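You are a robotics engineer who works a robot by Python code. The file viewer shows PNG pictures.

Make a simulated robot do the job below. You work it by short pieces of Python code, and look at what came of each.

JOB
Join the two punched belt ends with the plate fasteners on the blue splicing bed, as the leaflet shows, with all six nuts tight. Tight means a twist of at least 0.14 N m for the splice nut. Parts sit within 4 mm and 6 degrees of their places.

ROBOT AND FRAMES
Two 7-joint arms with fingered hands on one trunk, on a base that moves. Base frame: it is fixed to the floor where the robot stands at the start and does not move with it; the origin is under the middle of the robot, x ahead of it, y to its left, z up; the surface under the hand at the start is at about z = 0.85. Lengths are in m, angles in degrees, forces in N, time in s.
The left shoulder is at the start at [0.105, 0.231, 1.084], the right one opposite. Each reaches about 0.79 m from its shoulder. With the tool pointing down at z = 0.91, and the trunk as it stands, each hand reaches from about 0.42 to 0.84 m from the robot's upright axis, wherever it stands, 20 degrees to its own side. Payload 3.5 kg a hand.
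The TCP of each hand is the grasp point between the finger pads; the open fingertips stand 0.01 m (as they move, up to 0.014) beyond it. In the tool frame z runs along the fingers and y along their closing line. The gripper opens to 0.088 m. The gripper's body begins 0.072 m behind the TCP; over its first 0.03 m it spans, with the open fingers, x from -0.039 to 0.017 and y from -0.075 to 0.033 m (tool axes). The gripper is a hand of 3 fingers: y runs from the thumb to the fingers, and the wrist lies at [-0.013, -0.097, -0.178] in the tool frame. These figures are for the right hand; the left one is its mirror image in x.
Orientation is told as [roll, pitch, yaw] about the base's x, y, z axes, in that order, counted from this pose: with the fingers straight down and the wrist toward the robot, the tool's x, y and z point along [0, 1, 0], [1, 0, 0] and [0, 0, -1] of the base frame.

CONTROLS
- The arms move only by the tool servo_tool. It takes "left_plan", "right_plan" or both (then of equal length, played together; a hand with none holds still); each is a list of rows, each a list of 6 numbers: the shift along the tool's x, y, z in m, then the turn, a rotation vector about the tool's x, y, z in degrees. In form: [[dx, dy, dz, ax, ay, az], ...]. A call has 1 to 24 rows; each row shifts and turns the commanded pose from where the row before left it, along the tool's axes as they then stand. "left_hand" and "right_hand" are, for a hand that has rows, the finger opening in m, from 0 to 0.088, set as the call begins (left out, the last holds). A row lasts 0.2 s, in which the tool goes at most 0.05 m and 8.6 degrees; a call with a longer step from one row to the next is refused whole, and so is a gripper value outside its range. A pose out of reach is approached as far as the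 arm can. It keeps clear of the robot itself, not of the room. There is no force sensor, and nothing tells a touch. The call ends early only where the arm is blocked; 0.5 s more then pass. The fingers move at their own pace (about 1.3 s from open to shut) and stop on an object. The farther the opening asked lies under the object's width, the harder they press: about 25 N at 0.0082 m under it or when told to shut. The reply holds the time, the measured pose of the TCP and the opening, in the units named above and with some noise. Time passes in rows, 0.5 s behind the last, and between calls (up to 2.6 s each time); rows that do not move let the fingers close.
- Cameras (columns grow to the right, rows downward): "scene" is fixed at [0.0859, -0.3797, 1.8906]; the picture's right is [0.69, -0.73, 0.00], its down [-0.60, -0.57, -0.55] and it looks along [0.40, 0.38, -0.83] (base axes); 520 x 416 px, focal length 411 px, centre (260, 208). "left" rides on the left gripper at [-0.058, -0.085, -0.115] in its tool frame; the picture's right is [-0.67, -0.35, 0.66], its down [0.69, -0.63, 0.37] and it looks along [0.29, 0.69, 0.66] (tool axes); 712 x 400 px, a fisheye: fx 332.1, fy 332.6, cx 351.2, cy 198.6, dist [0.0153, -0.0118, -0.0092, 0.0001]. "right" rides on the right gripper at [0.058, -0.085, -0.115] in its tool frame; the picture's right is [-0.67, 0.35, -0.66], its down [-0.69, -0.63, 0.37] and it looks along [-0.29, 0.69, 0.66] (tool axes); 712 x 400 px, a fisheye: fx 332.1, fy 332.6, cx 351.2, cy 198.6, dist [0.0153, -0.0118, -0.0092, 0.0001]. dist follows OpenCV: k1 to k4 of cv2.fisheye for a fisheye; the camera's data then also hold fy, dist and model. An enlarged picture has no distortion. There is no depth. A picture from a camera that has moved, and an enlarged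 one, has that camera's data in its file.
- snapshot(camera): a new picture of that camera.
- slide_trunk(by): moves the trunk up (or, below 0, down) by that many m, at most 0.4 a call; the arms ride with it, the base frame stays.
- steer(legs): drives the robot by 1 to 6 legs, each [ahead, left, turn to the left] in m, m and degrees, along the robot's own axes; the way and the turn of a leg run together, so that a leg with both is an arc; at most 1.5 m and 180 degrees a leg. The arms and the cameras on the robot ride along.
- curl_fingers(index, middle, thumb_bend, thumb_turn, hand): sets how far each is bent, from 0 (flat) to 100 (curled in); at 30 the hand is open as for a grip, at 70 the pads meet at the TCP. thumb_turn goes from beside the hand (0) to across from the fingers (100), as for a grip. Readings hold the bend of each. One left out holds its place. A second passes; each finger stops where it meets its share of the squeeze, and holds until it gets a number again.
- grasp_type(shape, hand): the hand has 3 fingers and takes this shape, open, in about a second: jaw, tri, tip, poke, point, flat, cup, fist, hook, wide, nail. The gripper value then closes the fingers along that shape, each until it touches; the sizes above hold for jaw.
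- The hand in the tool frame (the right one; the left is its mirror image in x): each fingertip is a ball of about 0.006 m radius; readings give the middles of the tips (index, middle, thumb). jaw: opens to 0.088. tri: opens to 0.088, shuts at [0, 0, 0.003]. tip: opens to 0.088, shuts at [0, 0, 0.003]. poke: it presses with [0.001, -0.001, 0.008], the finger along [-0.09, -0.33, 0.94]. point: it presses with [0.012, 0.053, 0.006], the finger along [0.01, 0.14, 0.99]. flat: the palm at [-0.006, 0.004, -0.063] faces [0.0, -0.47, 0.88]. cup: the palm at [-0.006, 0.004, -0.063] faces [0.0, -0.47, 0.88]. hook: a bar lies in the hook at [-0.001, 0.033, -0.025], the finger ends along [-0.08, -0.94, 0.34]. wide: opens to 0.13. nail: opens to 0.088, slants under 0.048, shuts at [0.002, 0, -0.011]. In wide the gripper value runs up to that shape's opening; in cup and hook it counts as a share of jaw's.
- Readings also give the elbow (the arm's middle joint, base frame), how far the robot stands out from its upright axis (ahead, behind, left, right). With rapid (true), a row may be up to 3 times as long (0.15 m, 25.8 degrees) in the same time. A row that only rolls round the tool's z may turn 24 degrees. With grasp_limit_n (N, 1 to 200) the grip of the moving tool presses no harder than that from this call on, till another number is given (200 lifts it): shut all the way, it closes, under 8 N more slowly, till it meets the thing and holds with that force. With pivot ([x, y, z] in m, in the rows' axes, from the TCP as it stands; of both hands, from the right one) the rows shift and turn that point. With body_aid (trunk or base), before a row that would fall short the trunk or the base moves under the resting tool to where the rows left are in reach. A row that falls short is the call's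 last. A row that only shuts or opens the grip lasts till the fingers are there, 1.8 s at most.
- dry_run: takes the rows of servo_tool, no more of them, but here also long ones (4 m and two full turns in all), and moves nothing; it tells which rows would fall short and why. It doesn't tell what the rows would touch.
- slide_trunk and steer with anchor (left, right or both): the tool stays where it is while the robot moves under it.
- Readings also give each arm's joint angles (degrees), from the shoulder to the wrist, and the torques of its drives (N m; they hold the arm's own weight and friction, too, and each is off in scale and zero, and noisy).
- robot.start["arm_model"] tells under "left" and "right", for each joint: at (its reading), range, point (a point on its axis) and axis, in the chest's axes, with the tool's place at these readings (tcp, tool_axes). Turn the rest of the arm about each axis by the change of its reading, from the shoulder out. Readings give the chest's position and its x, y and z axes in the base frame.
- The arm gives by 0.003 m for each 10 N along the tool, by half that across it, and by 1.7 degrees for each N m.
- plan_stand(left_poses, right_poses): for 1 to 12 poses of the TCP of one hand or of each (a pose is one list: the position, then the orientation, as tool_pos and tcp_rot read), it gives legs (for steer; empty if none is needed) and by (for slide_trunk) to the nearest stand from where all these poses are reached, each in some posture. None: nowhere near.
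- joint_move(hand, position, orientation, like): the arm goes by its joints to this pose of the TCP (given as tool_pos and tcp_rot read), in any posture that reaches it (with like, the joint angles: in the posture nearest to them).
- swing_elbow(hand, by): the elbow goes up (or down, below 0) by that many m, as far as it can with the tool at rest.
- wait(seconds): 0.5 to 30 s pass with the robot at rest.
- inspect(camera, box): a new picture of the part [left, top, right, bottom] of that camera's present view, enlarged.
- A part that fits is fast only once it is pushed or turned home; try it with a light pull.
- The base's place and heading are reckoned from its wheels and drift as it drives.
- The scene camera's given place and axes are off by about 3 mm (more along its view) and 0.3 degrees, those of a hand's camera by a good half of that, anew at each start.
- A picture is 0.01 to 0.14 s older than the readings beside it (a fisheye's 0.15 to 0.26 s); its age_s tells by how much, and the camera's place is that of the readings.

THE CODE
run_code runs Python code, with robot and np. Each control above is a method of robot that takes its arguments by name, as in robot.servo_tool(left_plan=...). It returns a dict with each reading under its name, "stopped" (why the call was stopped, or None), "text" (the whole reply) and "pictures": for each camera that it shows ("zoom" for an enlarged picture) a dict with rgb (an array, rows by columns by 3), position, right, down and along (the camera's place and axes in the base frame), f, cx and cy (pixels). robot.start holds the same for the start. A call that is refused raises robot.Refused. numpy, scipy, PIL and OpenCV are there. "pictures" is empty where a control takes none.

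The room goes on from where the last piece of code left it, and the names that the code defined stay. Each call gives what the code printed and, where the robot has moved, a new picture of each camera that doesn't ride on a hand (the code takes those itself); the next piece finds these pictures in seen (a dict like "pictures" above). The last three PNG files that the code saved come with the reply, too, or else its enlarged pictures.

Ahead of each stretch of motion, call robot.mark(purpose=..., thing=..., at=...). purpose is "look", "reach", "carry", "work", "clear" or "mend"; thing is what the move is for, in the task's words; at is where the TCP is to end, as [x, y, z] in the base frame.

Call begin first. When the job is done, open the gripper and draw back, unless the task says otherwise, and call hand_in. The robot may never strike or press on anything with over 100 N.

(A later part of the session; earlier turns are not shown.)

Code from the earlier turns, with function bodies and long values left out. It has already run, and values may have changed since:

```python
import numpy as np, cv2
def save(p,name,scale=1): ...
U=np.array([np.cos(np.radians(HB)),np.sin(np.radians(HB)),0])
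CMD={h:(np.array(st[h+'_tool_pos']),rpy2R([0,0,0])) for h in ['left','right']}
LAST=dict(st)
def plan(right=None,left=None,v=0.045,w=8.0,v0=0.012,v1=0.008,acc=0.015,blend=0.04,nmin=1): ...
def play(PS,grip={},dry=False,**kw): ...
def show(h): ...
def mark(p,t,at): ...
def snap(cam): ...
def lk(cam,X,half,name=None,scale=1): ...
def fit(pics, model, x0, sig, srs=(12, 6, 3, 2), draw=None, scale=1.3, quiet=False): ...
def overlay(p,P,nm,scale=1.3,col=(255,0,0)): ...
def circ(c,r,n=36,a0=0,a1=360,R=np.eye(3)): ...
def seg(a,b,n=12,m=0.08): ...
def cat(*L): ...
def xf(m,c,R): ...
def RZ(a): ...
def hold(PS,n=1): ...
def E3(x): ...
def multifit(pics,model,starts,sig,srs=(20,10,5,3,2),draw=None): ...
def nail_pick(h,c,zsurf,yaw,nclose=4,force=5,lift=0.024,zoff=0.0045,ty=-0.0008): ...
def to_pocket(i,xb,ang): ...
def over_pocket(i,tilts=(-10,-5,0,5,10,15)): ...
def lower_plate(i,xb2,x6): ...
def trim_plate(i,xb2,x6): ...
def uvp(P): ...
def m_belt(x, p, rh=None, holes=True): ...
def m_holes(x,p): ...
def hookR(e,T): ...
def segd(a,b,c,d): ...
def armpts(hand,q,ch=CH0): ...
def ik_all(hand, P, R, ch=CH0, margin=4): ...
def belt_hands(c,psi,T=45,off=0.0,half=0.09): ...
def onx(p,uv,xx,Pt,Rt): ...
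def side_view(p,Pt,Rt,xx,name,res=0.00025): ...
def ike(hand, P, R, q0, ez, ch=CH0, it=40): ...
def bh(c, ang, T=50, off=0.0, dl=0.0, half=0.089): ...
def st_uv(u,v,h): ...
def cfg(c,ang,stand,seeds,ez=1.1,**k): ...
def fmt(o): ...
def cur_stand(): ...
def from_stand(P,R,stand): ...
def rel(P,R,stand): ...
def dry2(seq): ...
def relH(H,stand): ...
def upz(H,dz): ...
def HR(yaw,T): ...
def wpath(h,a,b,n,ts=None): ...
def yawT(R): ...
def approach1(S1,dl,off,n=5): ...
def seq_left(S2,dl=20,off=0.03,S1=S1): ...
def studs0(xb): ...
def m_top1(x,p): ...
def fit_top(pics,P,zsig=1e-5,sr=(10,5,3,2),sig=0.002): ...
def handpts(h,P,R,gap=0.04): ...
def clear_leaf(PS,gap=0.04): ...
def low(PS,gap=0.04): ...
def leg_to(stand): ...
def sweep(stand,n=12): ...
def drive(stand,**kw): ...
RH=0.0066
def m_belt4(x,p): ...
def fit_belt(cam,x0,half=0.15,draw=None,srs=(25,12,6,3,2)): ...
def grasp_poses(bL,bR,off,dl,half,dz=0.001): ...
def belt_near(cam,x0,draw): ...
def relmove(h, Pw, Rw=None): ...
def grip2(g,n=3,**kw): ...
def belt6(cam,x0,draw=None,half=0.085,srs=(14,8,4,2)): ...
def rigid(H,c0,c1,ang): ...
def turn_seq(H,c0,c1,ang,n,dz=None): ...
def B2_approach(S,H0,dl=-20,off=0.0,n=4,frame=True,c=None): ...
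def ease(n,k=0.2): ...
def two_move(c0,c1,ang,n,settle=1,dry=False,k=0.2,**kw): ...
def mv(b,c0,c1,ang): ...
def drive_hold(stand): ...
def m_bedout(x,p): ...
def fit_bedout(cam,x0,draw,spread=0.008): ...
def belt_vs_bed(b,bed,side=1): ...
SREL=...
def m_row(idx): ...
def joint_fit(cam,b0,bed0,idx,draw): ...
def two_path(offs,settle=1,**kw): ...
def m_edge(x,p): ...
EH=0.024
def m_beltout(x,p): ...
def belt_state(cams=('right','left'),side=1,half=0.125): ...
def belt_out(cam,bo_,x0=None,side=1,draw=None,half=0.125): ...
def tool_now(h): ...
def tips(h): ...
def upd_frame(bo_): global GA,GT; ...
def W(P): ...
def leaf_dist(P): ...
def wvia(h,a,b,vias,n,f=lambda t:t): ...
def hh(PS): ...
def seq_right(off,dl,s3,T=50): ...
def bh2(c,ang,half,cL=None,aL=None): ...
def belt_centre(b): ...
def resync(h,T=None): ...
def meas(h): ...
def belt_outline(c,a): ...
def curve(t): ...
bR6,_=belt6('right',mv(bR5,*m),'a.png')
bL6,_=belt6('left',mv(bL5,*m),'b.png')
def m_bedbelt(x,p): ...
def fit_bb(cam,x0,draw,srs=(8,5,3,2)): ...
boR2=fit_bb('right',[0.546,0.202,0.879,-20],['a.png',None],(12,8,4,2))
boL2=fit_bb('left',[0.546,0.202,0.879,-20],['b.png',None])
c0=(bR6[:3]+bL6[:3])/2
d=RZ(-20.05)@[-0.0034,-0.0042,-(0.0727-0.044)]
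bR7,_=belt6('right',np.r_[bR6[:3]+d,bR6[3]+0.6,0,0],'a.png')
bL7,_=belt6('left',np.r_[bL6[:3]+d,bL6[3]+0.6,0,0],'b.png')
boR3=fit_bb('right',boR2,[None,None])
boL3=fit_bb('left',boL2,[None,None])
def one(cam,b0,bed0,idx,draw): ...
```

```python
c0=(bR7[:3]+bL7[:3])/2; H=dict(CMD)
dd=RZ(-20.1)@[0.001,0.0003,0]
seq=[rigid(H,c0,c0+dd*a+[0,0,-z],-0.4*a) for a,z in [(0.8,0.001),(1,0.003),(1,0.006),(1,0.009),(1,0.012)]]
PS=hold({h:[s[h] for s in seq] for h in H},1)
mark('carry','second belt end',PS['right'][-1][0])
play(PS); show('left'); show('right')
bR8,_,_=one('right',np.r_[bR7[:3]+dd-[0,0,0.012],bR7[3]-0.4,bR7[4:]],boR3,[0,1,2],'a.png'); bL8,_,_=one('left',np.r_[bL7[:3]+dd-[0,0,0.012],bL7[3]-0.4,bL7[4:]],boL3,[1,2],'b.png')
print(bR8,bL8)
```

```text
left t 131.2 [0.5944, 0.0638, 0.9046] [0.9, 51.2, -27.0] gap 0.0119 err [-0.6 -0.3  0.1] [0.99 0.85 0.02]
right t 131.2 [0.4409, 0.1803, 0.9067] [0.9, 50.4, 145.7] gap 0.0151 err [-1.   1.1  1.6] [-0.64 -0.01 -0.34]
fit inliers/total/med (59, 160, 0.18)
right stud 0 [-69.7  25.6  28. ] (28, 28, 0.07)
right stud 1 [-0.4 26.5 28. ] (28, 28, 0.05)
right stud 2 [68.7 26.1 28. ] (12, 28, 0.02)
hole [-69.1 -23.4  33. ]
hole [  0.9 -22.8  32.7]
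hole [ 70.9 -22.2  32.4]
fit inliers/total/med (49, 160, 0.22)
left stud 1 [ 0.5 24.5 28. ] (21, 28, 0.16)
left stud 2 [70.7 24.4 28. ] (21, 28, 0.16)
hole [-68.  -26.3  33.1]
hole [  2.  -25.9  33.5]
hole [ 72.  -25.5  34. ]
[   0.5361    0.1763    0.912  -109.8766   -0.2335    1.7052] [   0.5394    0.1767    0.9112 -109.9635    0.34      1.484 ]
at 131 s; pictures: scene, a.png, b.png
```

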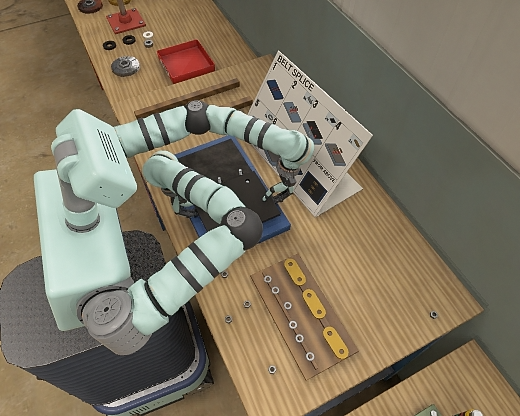

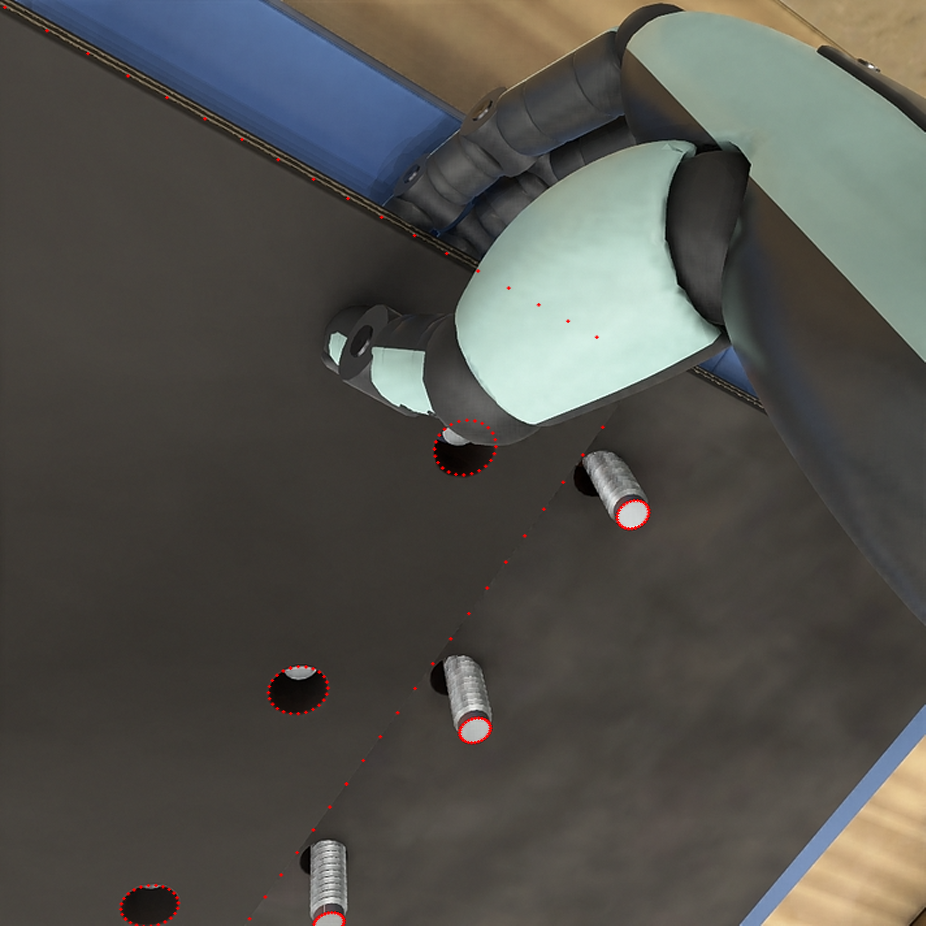

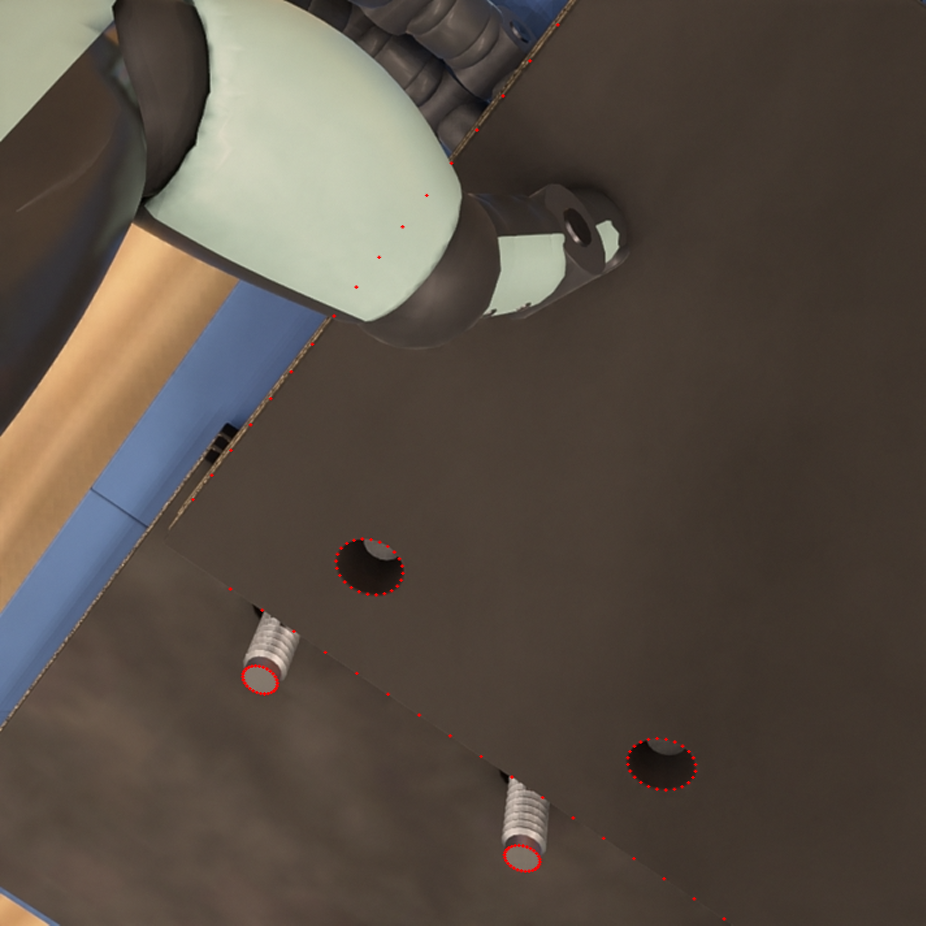

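```python
c0=(bR8[:3]+bL8[:3])/2; H=dict(CMD)
dd=RZ(-20.1)@[-0.0005,-0.0012,0]
seq=[rigid(H,c0,c0+dd*a+[0,0,-z],0.35*a) for a,z in [(0.5,0.002),(1,0.005),(1,0.0075)]]
PS=hold({h:[s[h] for s in seq] for h in H},1)
mark('carry','second belt end',PS['right'][-1][0])
play(PS); show('left'); show('right')
bR9,_,_=one('right',np.r_[bR8[:3]+dd-[0,0,0.0075],bR8[3]+0.35,bR8[4:]],boR3,[0,1,2,3,4],'a.png'); bL9,_,_=one('left',np.r_[bL8[:3]+dd-[0,0,0.0075],bL8[3]+0.35,bL8[4:]],boL3,[1,2,4,5],'b.png')
print(bR9,bL9)
for h,b in (('right',bR9),('left',bL9)): print(((tips(h)-b[:3])@E3(b)*1000).round(1).tolist())
```

```text
left t 132.4 [0.5961, 0.0641, 0.8994] [0.9, 51.0, -26.9] gap 0.012 err [-0.8 -0.1  2. ] [ 0.99  0.66 -0.32]
right t 132.4 [0.4394, 0.1771, 0.9009] [0.4, 50.5, 145.3] gap 0.0144 err [-1.5 -0.5  4. ] [-0.54 -0.13 -0.79]
fit inliers/total/med (13, 160, 0.54)
right stud 0 [-69.4  24.8  28. ] (23, 28, 0.15)
right stud 1 [ 0.6 25.8 28. ] (28, 28, 0.1)
numpy/_core/fromnumeric.py:3860: RuntimeWarning: Mean of empty slice.
  return _methods._mean(a, axis=axis, dtype=dtype,
numpy/_core/_methods.py:144: RuntimeWarning: invalid value encountered in scalar divide
  ret = ret.dtype.type(ret / rcount)
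right stud 2 [71.9 25.6 28. ] (0, 28, nan)
right stud 3 [-69.4 -25.2  28. ] (19, 28, 0.13)
right stud 4 [  0.5 -24.2  28. ] (23, 28, 0.13)
hole [-70.8 -24.7  25.6]
hole [ -0.8 -23.2  25.4]
hole [ 69.2 -21.8  25.2]
fit inliers/total/med (13, 160, 0.23)
left stud 1 [-0.4 26.3 28. ] (21, 28, 0.3)
left stud 2 [70.3 25.9 28. ] (23, 28, 0.33)
left stud 4 [ -0.7 -24.2  28. ] (24, 28, 0.3)
left stud 5 [ 70.3 -24.5  28. ] (13, 28, 0.11)
hole [-68.8 -26.5  24.1]
hole [  1.2 -25.7  25.1]
hole [ 71.2 -25.   26.1]
[   0.5353    0.1761    0.9047 -109.2474   -0.1564    1.7092] [   0.5379    0.1761    0.9031 -109.5909    0.8281    1.4738]
[[36.0, -98.3, -14.5], [23.1, -93.3, -13.7], [35.6, -82.7, 4.9]]
[[92.2, 96.2, -12.4], [78.1, 97.3, -11.0], [85.2, 82.4, 7.7]]
at 132 s; pictures: scene, a.png, b.png
```

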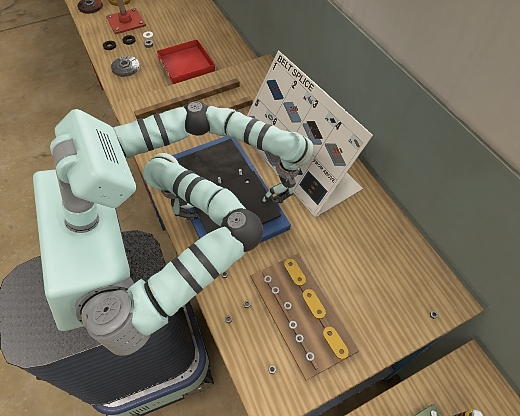

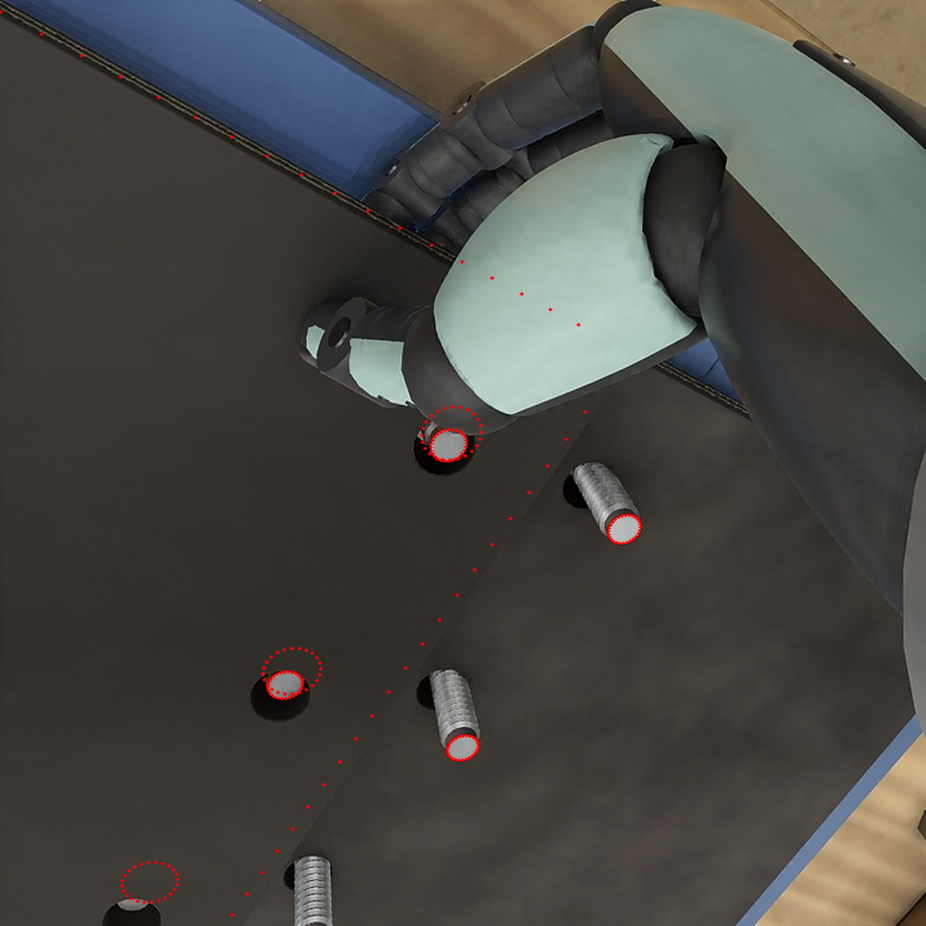

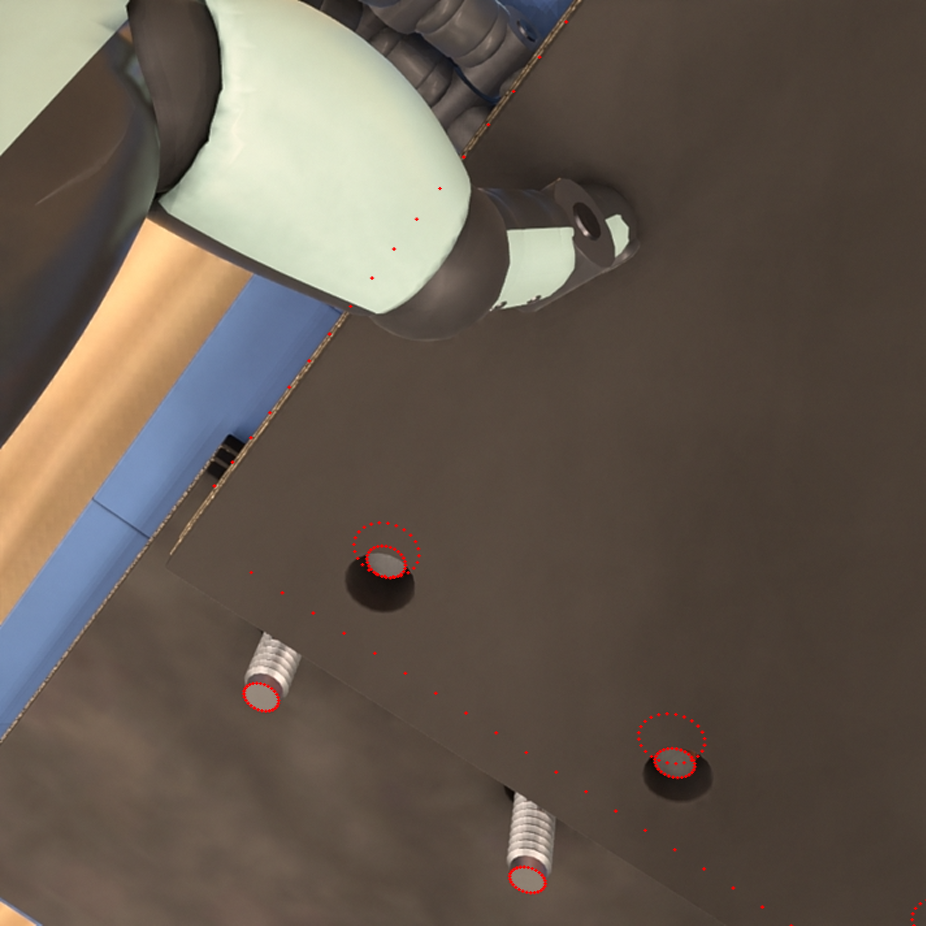

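```python
def one2(cam,b0,bed0,draw,dzs=(0,0.003,0.006)):
    p=lk(cam,np.array(bed0[:3])+[0,0,0.03]+RZ(bed0[3])@[0.03*(1 if (meas(cam)[0]-bed0[:3])@U>0 else -1),-0.03,0],0.13)
    bed,q=fit([p],m_bedbelt,bed0,[.002,.002,.001,0.3],srs=(6,3,2),quiet=True)
    b,q=multifit([p],m_belt,[np.array(b0)+[0,0,dz,0,0,pt] for dz in dzs for pt in (0,2)],[.002,.002,.003,0.5,1,2],srs=(10,6,4,2))
    for c in (-0.07,0,0.07):
        print('hole',(RZ(-bed[3])@(b[:3]+E3(b)@[0,c,0]-bed[:3])*1000).round(1))
    print('ang',b[3]-bed[3]+90,b[4:],'tips',((tips(cam)-b[:3])@E3(b)*1000).round(1).tolist(),'tip z over bed',((tips(cam)[:,2]-bed[2])*1000).round(1))
    overlay(p,m_belt(b,p)[0],draw); return b,bed
bR9,_=one2('right',bR9,boR3,'a.png'); bL9,_=one2('left',bL9,boL3,'b.png')
print(LAST['right_joint torques'],LAST['left_joint torques'])
```

```text
fit inliers/total/med (108, 160, 0.13)
hole [-69.  -25.7  28.8]
hole [  1.  -24.7  30.4]
hole [ 71.  -23.6  32. ]
ang 0.9748931996546588 [1.2907 4.6036] tips [[35.4, -100.5, -15.4], [22.4, -95.4, -15.4], [34.0, -84.4, 3.6]] tip z over bed [ 9.9 11.1 29.3]
fit inliers/total/med (92, 160, 0.13)
hole [-69.5 -26.3  28.7]
hole [  0.5 -25.2  30.2]
hole [ 70.5 -24.1  31.6]
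ang 1.007945593131467 [1.1843 5.4382] tips [[93.3, 96.0, -13.3], [79.1, 97.3, -12.8], [84.9, 82.4, 6.4]] tip z over bed [10.1 11.9 30.2]
[10.03, 4.39, 4.32, 0.17, 0.62, 0.24, 0.01] [16.88, 4.33, 5.81, -1.09, -0.66, -0.28, -0.02]
at 132 s; pictures: a.png, b.png
```

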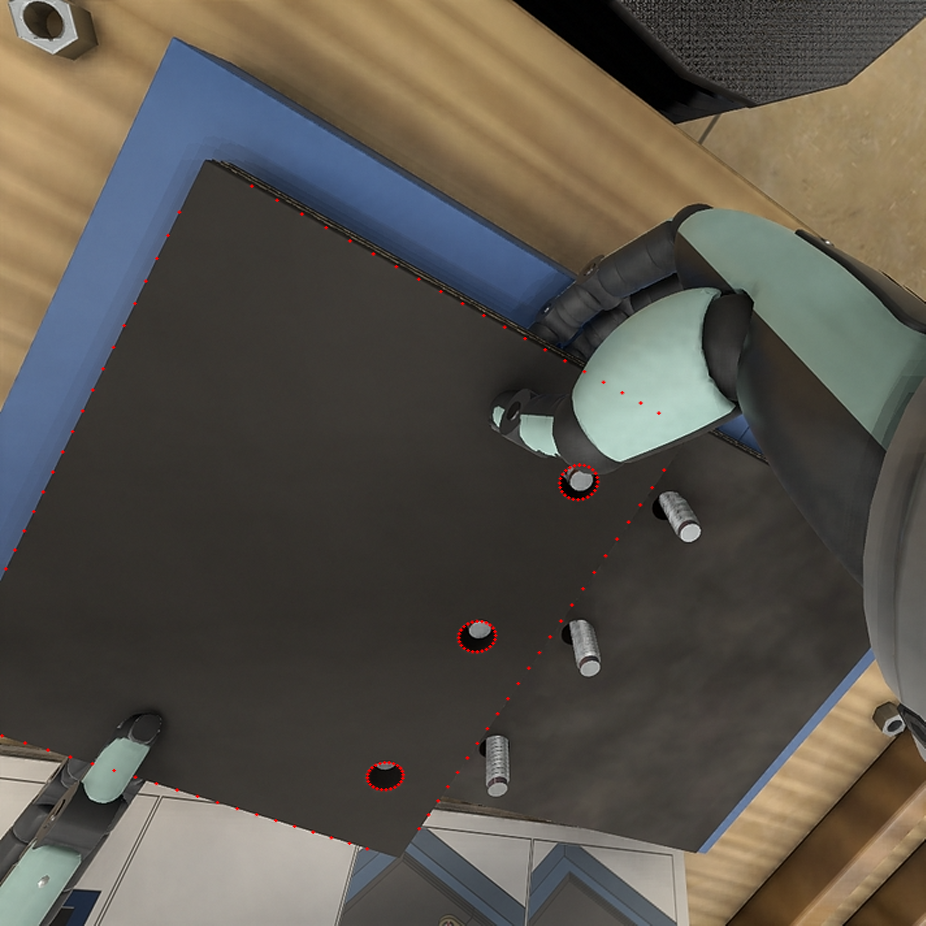

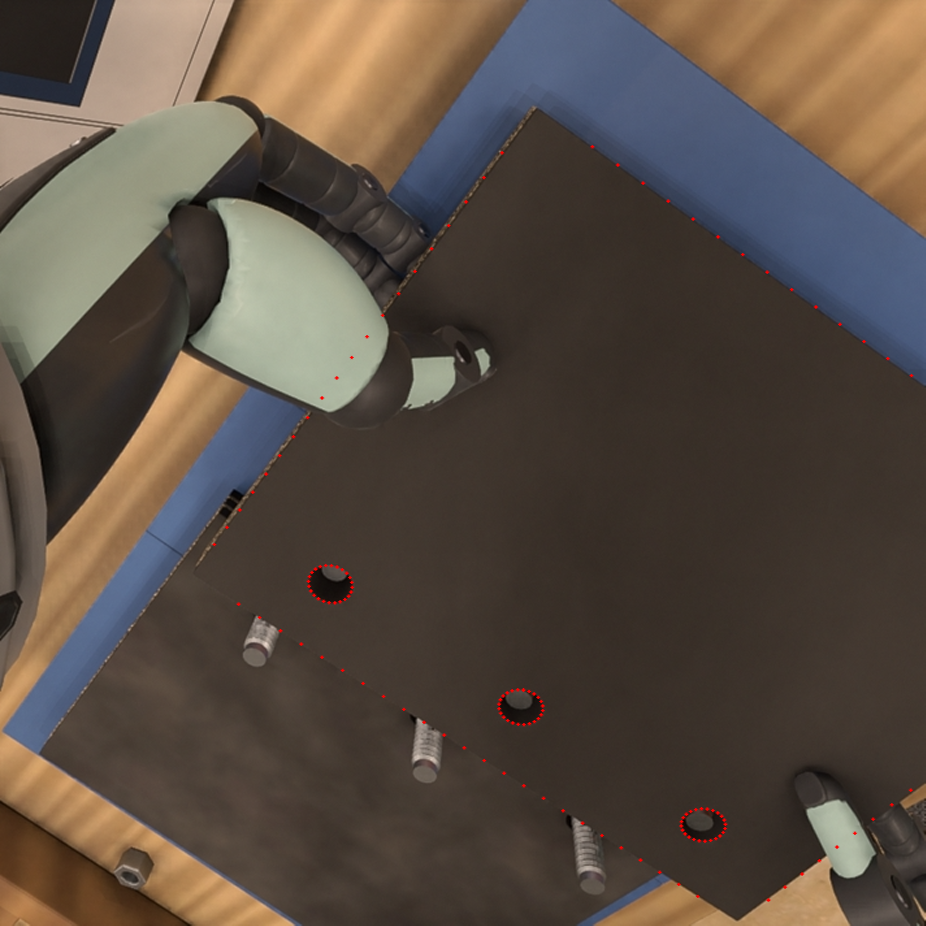

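```python
Ub=RZ(-20.1)@[1,0,0]; Vb=RZ(-20.1)@[0,1,0]
PL,RL=CMD['left']; PR,RR=CMD['right']
offL=[(0,0.003),(0,0.005),(0.004,0.006),(0.011,0.006),(0.019,0.006),(0.026,0.006),(0.030,0.007)]
PS={'left':[(PL+Ub*a+[0,0,z],RL) for a,z in offL],'right':[(PR+[0,0,min(0.003,0.0015*(i+1))],RR) for i in range(len(offL))]}
print(clear_leaf(PS,0.022)); play(PS,dry=True)
mark('clear','second belt end',PS['left'][-1][0])
play(PS,{'left':0.022}); show('left'); show('right')
bR10,_=one2('right',np.r_[bR9[:2],bR9[2]-0.012,bR9[3],-2,0],boR3,'a.png',dzs=(-0.003,0,0.005,0.01)); save(snap('left'),'b.png') if False else None
p=lk('left',meas('left')[0]-Ub*0.03,0.1,'b.png')
```

```text
{'left': 0.027, 'right': 0.268}
7 rows: ['every row is in reach']
left t 134.2 [0.6237, 0.053, 0.9044] [0.8, 50.7, -27.0] gap 0.0231 err [ 0.5 -0.   0.1] [ 0.82  0.46 -0.35]
right t 134.2 [0.4378, 0.1778, 0.9026] [0.7, 50.4, 145.6] gap 0.0142 err [-2.5  0.9  3.1] [-0.61 -0.02 -0.65]
fit inliers/total/med (72, 160, 0.16)
hole [-71.3 -25.5  28.7]
hole [ -1.4 -24.3  26.3]
hole [ 68.6 -23.1  23.8]
ang 0.8533780137574496 [-1.9973  4.1552] tips [[35.8, -98.2, -15.7], [23.2, -93.5, -16.4], [34.2, -83.6, 3.6]] tip z over bed [11.5 11.5 30.3]
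at 134 s; pictures: scene, a.png, b.png
```

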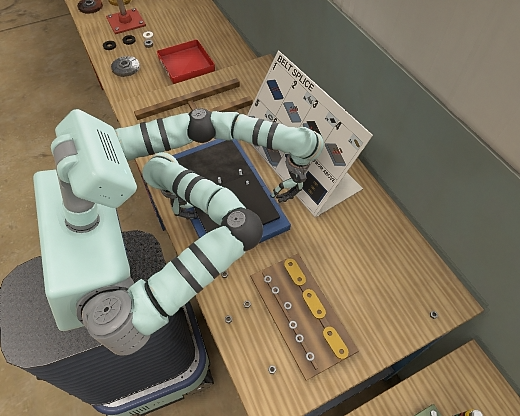

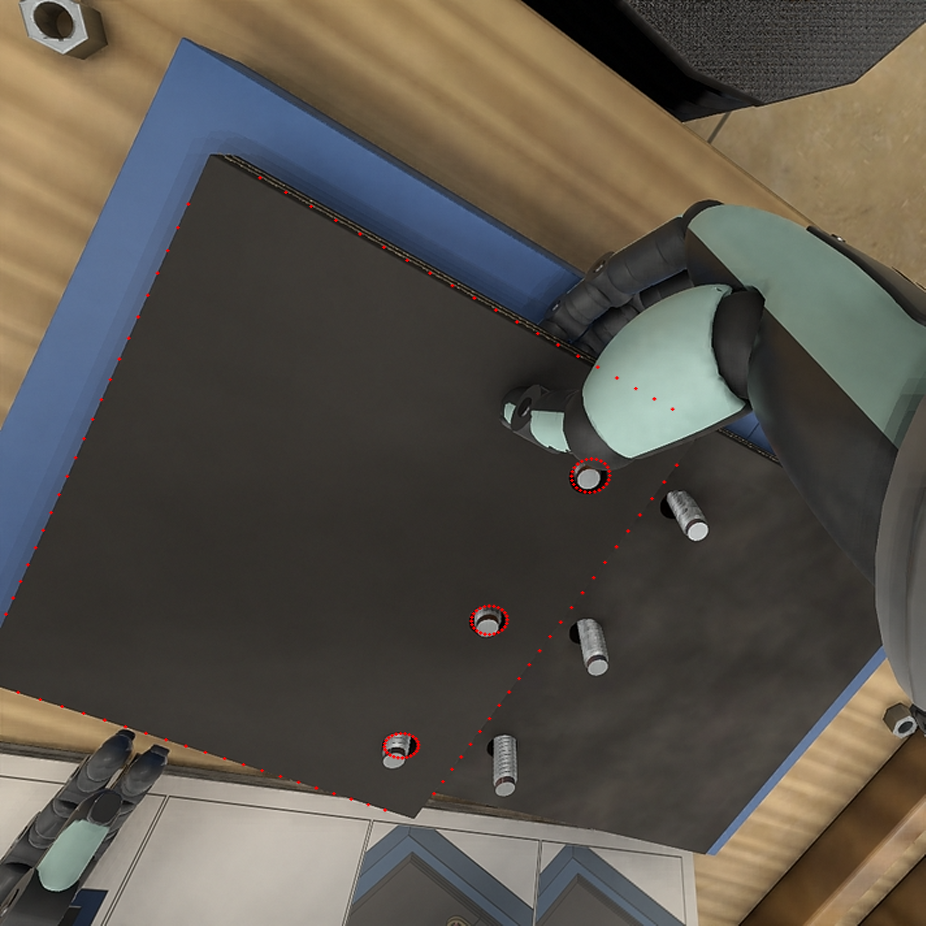

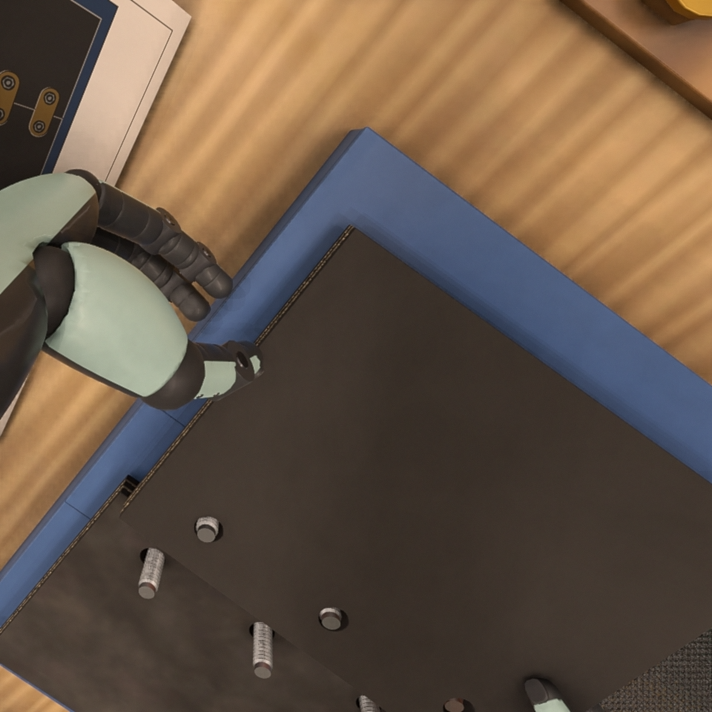

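```python
PR,RR=CMD['right']
offR=[(0,0.0015),(0,0.003),(0.004,0.003),(0.011,0.003),(0.019,0.003),(0.026,0.003),(0.030,0.004)]
PS={'right':[(PR-Ub*a+[0,0,z],RR) for a,z in offR]}
play(PS,dry=True)
mark('clear','second belt end',PS['right'][-1][0])
play(PS,{'right':0.022}); show('right')
b2R=belt_out('right',boR3,side=-1,draw='a.png'); b2L=belt_out('left',boL3,side=-1,draw='b.png')
```

```text
7 rows: ['every row is in reach']
right t 136.0 [0.4104, 0.1879, 0.9044] [0.7, 50.2, 145.7] gap 0.0203 err [-1.   1.2  0.5] [-0.49  0.17 -0.67]
fit inliers/total/med (99, 140, 0.05)
right holes [ -1.9 -24.1  21.4] centre [ -0.6 -85.   17.1] ang 1.19 tilt [-0.11  4.08]
fit inliers/total/med (60, 140, 0.11)
left holes [ -5.2 -24.2  10.8] centre [ -4.1 -85.2  10.8] ang 1.1 tilt [-1.42 -0.04]
at 136 s; pictures: scene, a.png, b.png
```

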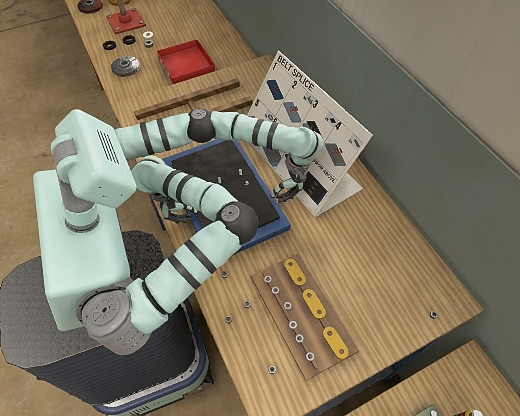

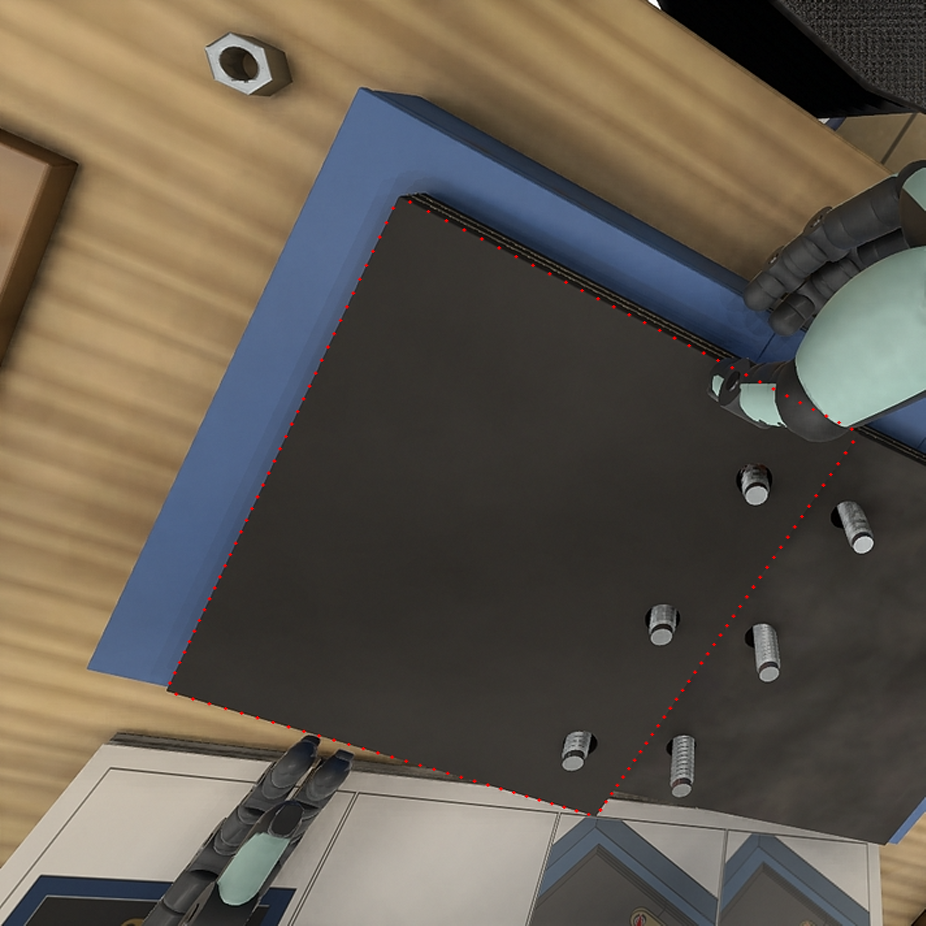

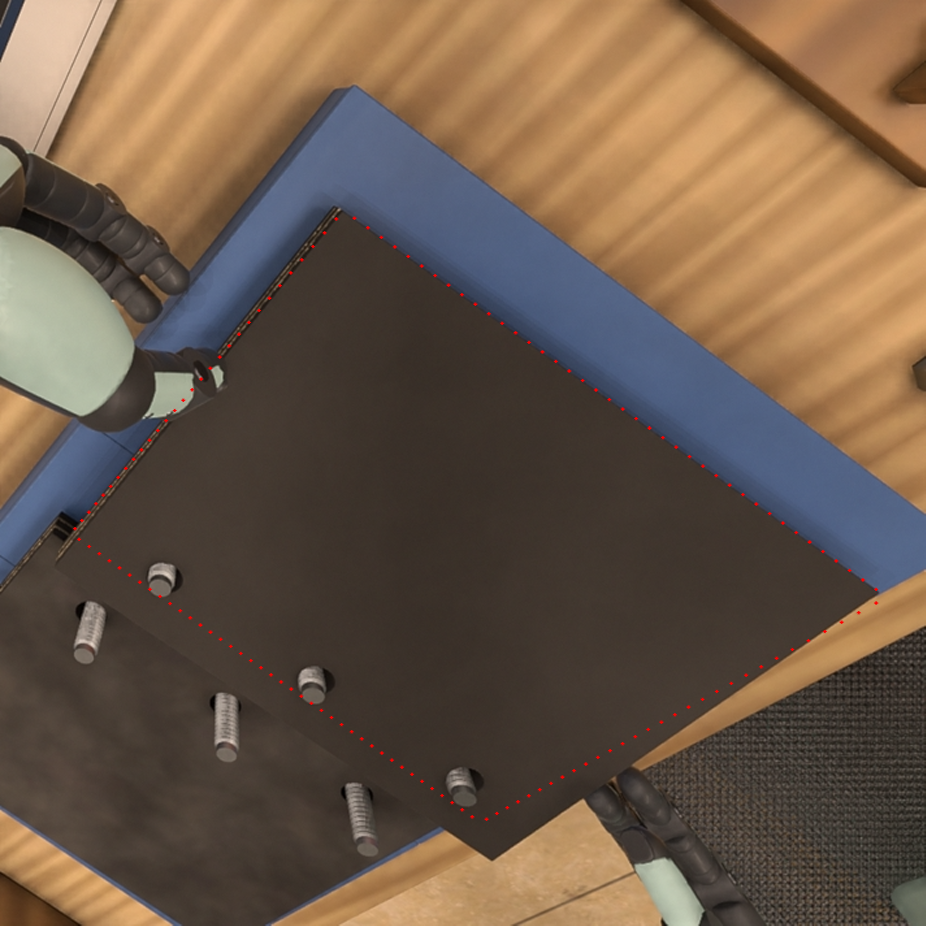

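```python
PL,RL=CMD['left']
tgt=boL3[:3]+Ub*0.035+Vb*0.017+[0,0,0.036]
wp=[(PL+[0,0,0.035]+Ub*0.002,HR(-26,46)),(tgt+Ub*0.03-Vb*0.02+[0,0,0.04],HR(-22,15)),(tgt+[0,0,0.018],HR(-20.1,2)),(tgt,HR(-20.1,0))]
PS=hold(plan(None,wp,v=0.035,blend=0.025),1)
print(len(PS['left']),clear_leaf(PS,0.02))
for P,R in PS['left']: print((RZ(20.1)@(P-boL3[:3])*1000).round(0),np.round(yawT(R),0),round(low({'left':[(P,R)]},0.02)['left']-0.8783,3))
play(PS,dry=True)
```

```text
9 {'left': 0.039}
[ 124. -110.   45.] [-27.  48.] 0.025
[115. -92.  64.] [-25.  41.] 0.044
[ 99. -65.  67.] [-24.  33.] 0.05
[ 84. -37.  71.] [-23.  25.] 0.055
[ 69. -12.  73.] [-22.  17.] 0.059
[52.  6. 66.] [-21.   9.] 0.054
[38. 15. 51.] [-20.   3.] 0.04
[35. 17. 36.] [-20.   0.] 0.026
[35. 17. 36.] [-20.   0.] 0.026
9 rows: ['every row is in reach']
at 136 s; pictures: scene
```

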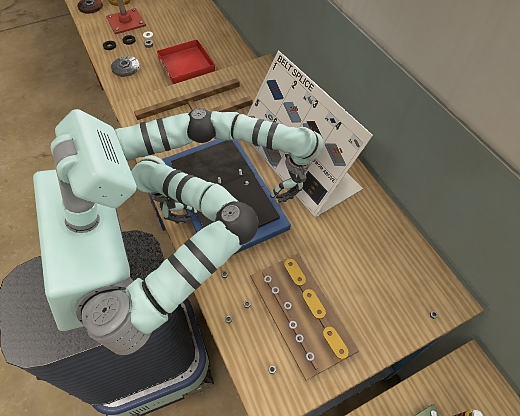

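```python
PS=hold(plan(None,wp,v=0.03,w=7,blend=0.025,v1=0.004,acc=0.008),1)
print(len(PS['left']),'hand-hand',hh({'left':PS['left'],'right':[CMD['right']]*len(PS['left'])}))
mark('mend','second belt end',tgt)
play(PS,{'left':0.0}); show('left'); print(LAST['left_fingertips'])
def seam_state(cam,bed0,b0,draw):
    p=lk(cam,np.array(bed0[:3])+[0,0,0.02]+RZ(bed0[3])@[0.0,-0.03,0],0.15)
    bed,q=fit([p],m_bedbelt,bed0,[.002,.002,.001,0.3],srs=(8,4,2),quiet=True)
    b,q=fit([p],m_beltout,b0,[.002,.002,.002,0.5,0.5,1],srs=(10,6,3,2))
    print(cam,'holes',(RZ(-bed[3])@(b[:3]-bed[:3])*1000).round(1),'ang',round(b[3]-bed[3]+90,2),b[4:].round(2))
    print('tips',((tips('left')-bed[:3])@RZ(bed[3])*1000).round(1).tolist())
    overlay(p,np.vstack([m_bedbelt(bed,p)[0],m_beltout(b,p)[0]]),draw); return bed,b
boL4,b2L=seam_state('left',boL3,np.r_[b2R[:3]+boL3[:3]-boR3[:3],b2R[3:]],'a.png')
p=lk('right',boR3[:3]+Ub*0.03+[0,0,0.03],0.07,'b.png')
```

```text
11 hand-hand 0.02310334679171444
left t 138.6 [0.5847, 0.205, 0.9173] [0.4, 0.7, -20.4] gap 0.0001 err [-1.1  1.5  1.8] [ 0.56  0.5  -0.27]
[[-0.0056, 0.0001, 0.0031], [0.0092, 0.0008, 0.0031], [0.0016, -0.0005, 0.0002]]
fit inliers/total/med (81, 140, 0.08)
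left holes [  0.1 -24.5  20.4] ang 1.34 [0.01 3.21]
tips [[35.3, 12.8, 33.8], [36.0, 27.6, 33.9], [34.8, 20.0, 36.8]]
at 139 s; pictures: scene, a.png, b.png
```

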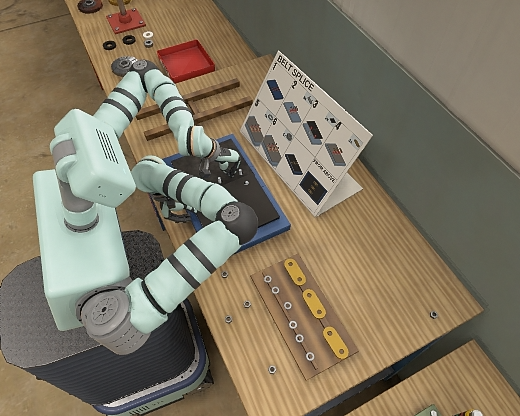

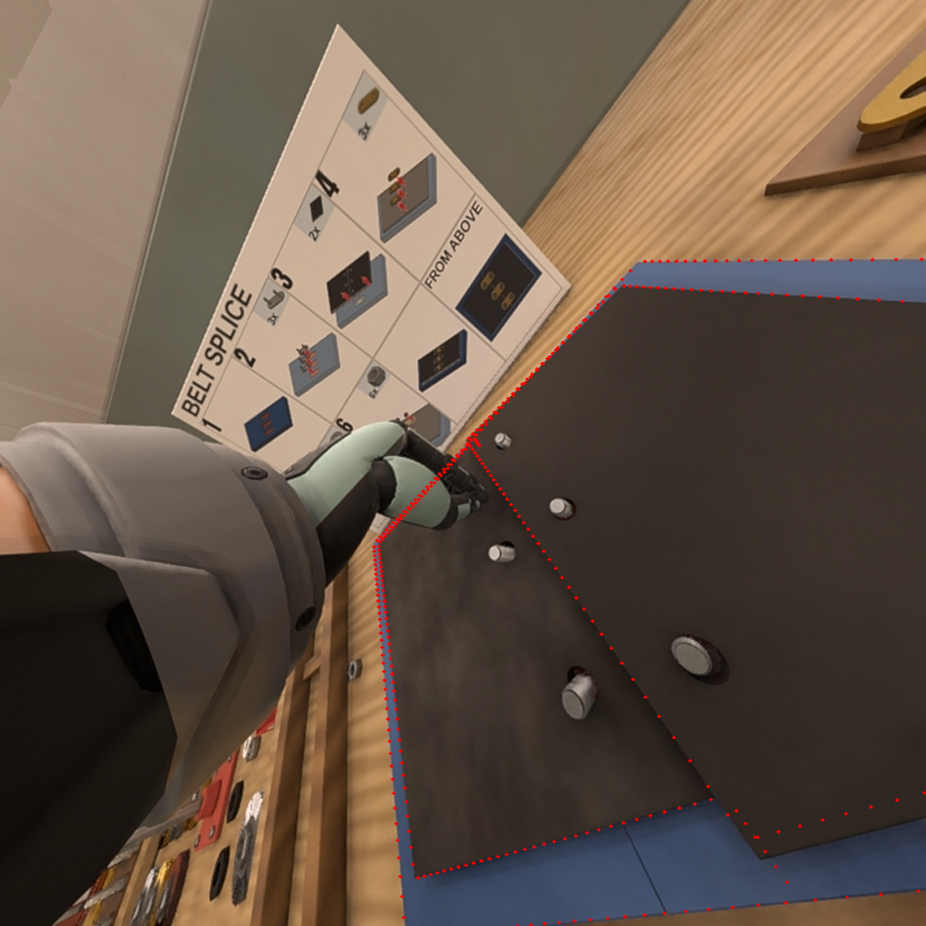

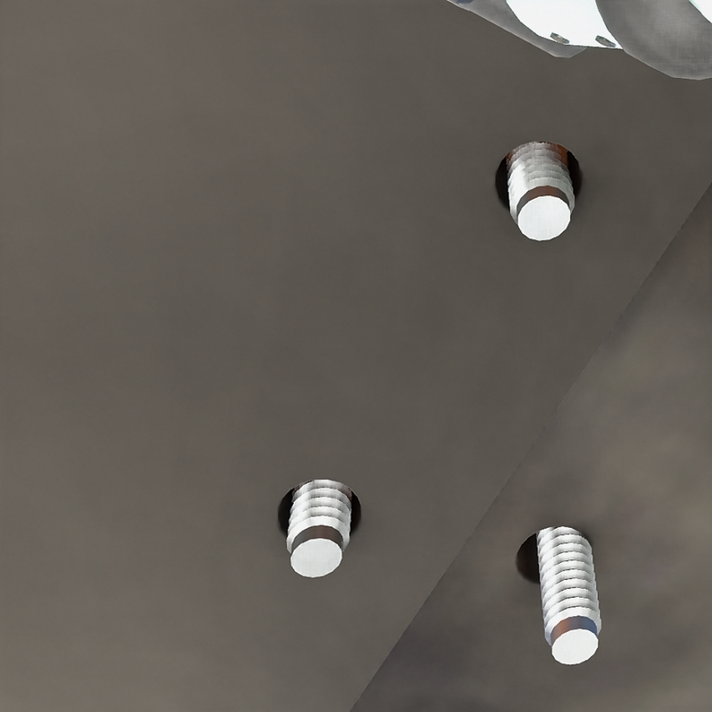

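```python
PL,RL=CMD['left']
offs=[(0.0005,0.005),(0.002,0.010),(0.0045,0.012),(0.0065,0.012),(0.008,0.012),(0.0095,0.012)]
PS=hold({'left':[(PL-Vb*a-[0,0,z],RL) for a,z in offs]},1)
mark('mend','second belt end',PS['left'][-1][0])
q0=np.array(LAST['left_joint torques'])
play(PS); show('left'); print(LAST['left_fingertips'],np.array(LAST['left_joint torques'])-q0)
b2R=belt_out('right',boR3,x0=b2R,side=-1,draw='a.png')
p=lk('left',boL4[:3]+Ub*0.0+[0,0,0.02],0.07,'b.png')
print('tips',((tips('left')-boL4[:3])@RZ(boL4[3])*1000).round(1).tolist())
```

```text
left t 140.8 [0.5844, 0.1962, 0.9046] [0.4, 0.7, -20.4] gap 0.0001 err [-0.4  2.4  1.4] [ 0.55  0.53 -0.11]
[[-0.0052, -0.0029, 0.0016], [0.0096, 0.0, 0.0032], [0.0012, 0.0, -0.0007]] [ 0.42 -0.92 -0.04  0.95  0.08  0.36  0.1 ]
fit inliers/total/med (102, 140, 0.05)
right holes [ -2.3 -25.6  21.4] centre [ -1.  -86.5  17.1] ang 1.23 tilt [-0.12  4.08]
tips [[32.8, 4.4, 23.0], [35.7, 19.3, 21.5], [35.7, 10.8, 25.3]]
at 143 s; pictures: scene, a.png, b.png
```

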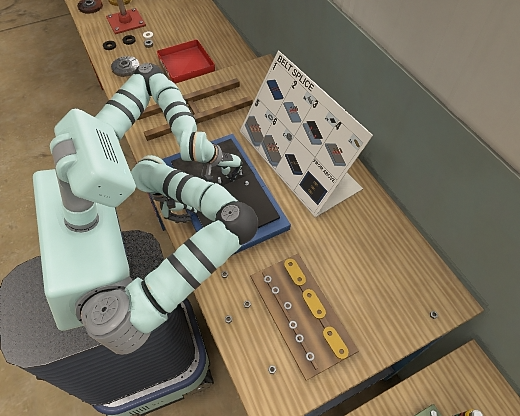

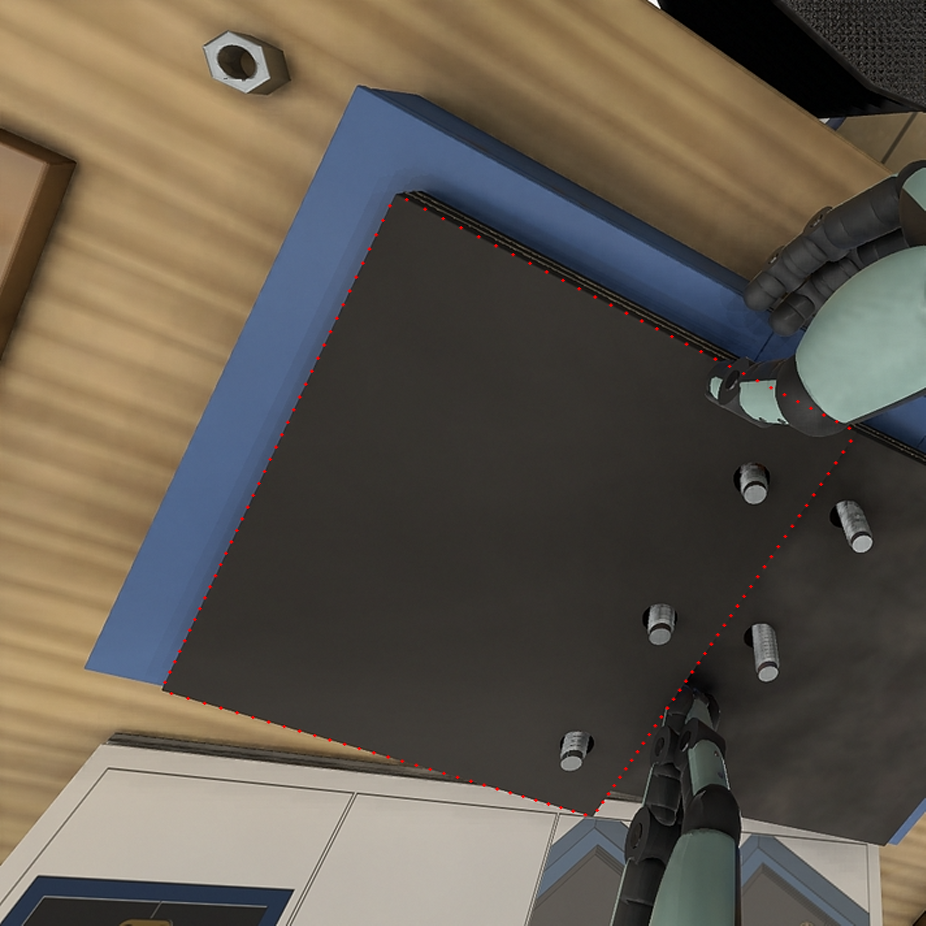

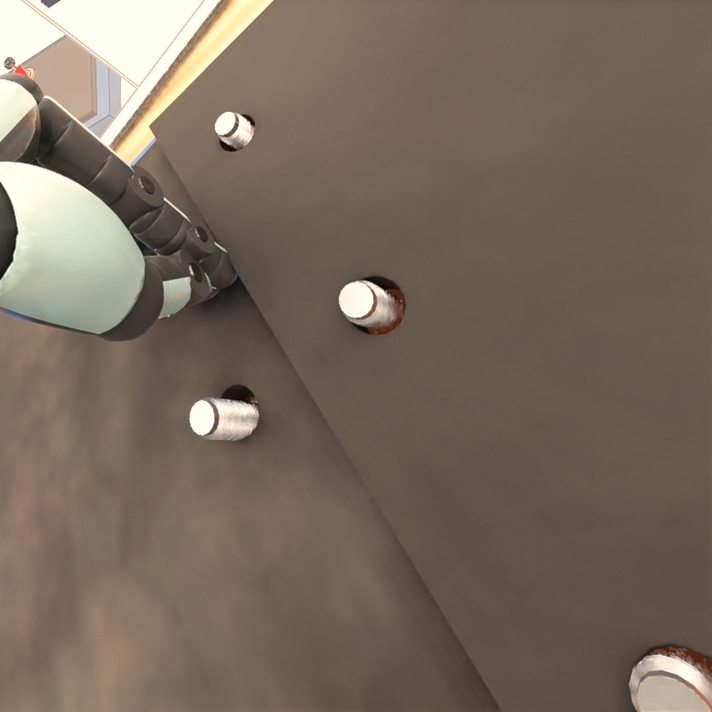

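```python
def m_bedonly(x,p):
    a,b=0.1247,0.2
    return xf(cat(seg([a,-b,0],[a,b,0],50,0.02),seg([-a,-b,0],[-a,b,0],50,0.02),seg([-a,b,0],[a,b,0],40,0.02),seg([-a,-b,0],[a,-b,0],40,0.02)),x[:3],RZ(x[3]))
def m_holes(x,p): return xf(cat(*[circ([0,c,0],RH,32) for c in (-0.07,0,0.07)]),x[:3],E3(x))
p=lk('right',boR3[:3]+[0,0,0.02]-Vb*0.04-Ub*0.02,0.15)
bed,q=fit([p],m_bedonly,boR3,[.002,.002,.001,0.3],srs=(8,4,2))
b,q=fit([p],m_beltout,b2R,[.002,.002,.002,0.5,0.5,1],srs=(10,6,3,2))
print((RZ(-bed[3])@(b[:3]-bed[:3])*1000).round(1),b[3]-bed[3]+90,b[4:])
for i in range(6):
    x,q=fit_top([p],bed[:3]+RZ(bed[3])@(SREL[i]),sr=(8,4,2)); print(i,(RZ(-bed[3])@(x-bed[:3])*1000).round(1),q)
p2=lk('right',bed[:3]+[0,0,0.02]-Ub*0.085,0.04,'a.png')
p3=lk('left',boL4[:3]+[0,0,0.015]-Ub*0.09,0.04,'b.png')
p4=lk('right',bed[:3]+[0,0,0.02]+Ub*0.06,0.06,'c.png')
```

```text
fit inliers/total/med (84, 180, 0.1)
fit inliers/total/med (106, 140, 0.05)
[ -1.7 -25.5  22.3] 0.941475260531007 [-0.1172  4.0825]
0 [-68.9  24.7  28. ] (28, 28, 0.04)
1 [ 1.  25.7 28. ] (28, 28, 0.05)
2 [67.6 24.1 28. ] (5, 28, 0.14)
3 [-70.5 -25.3  28. ] (27, 28, 0.05)
4 [ -0.6 -24.4  28. ] (24, 28, 0.08)
5 [ 69.2 -24.8  28. ] (27, 28, 0.07)
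at 147 s; pictures: a.png, b.png, c.png
```

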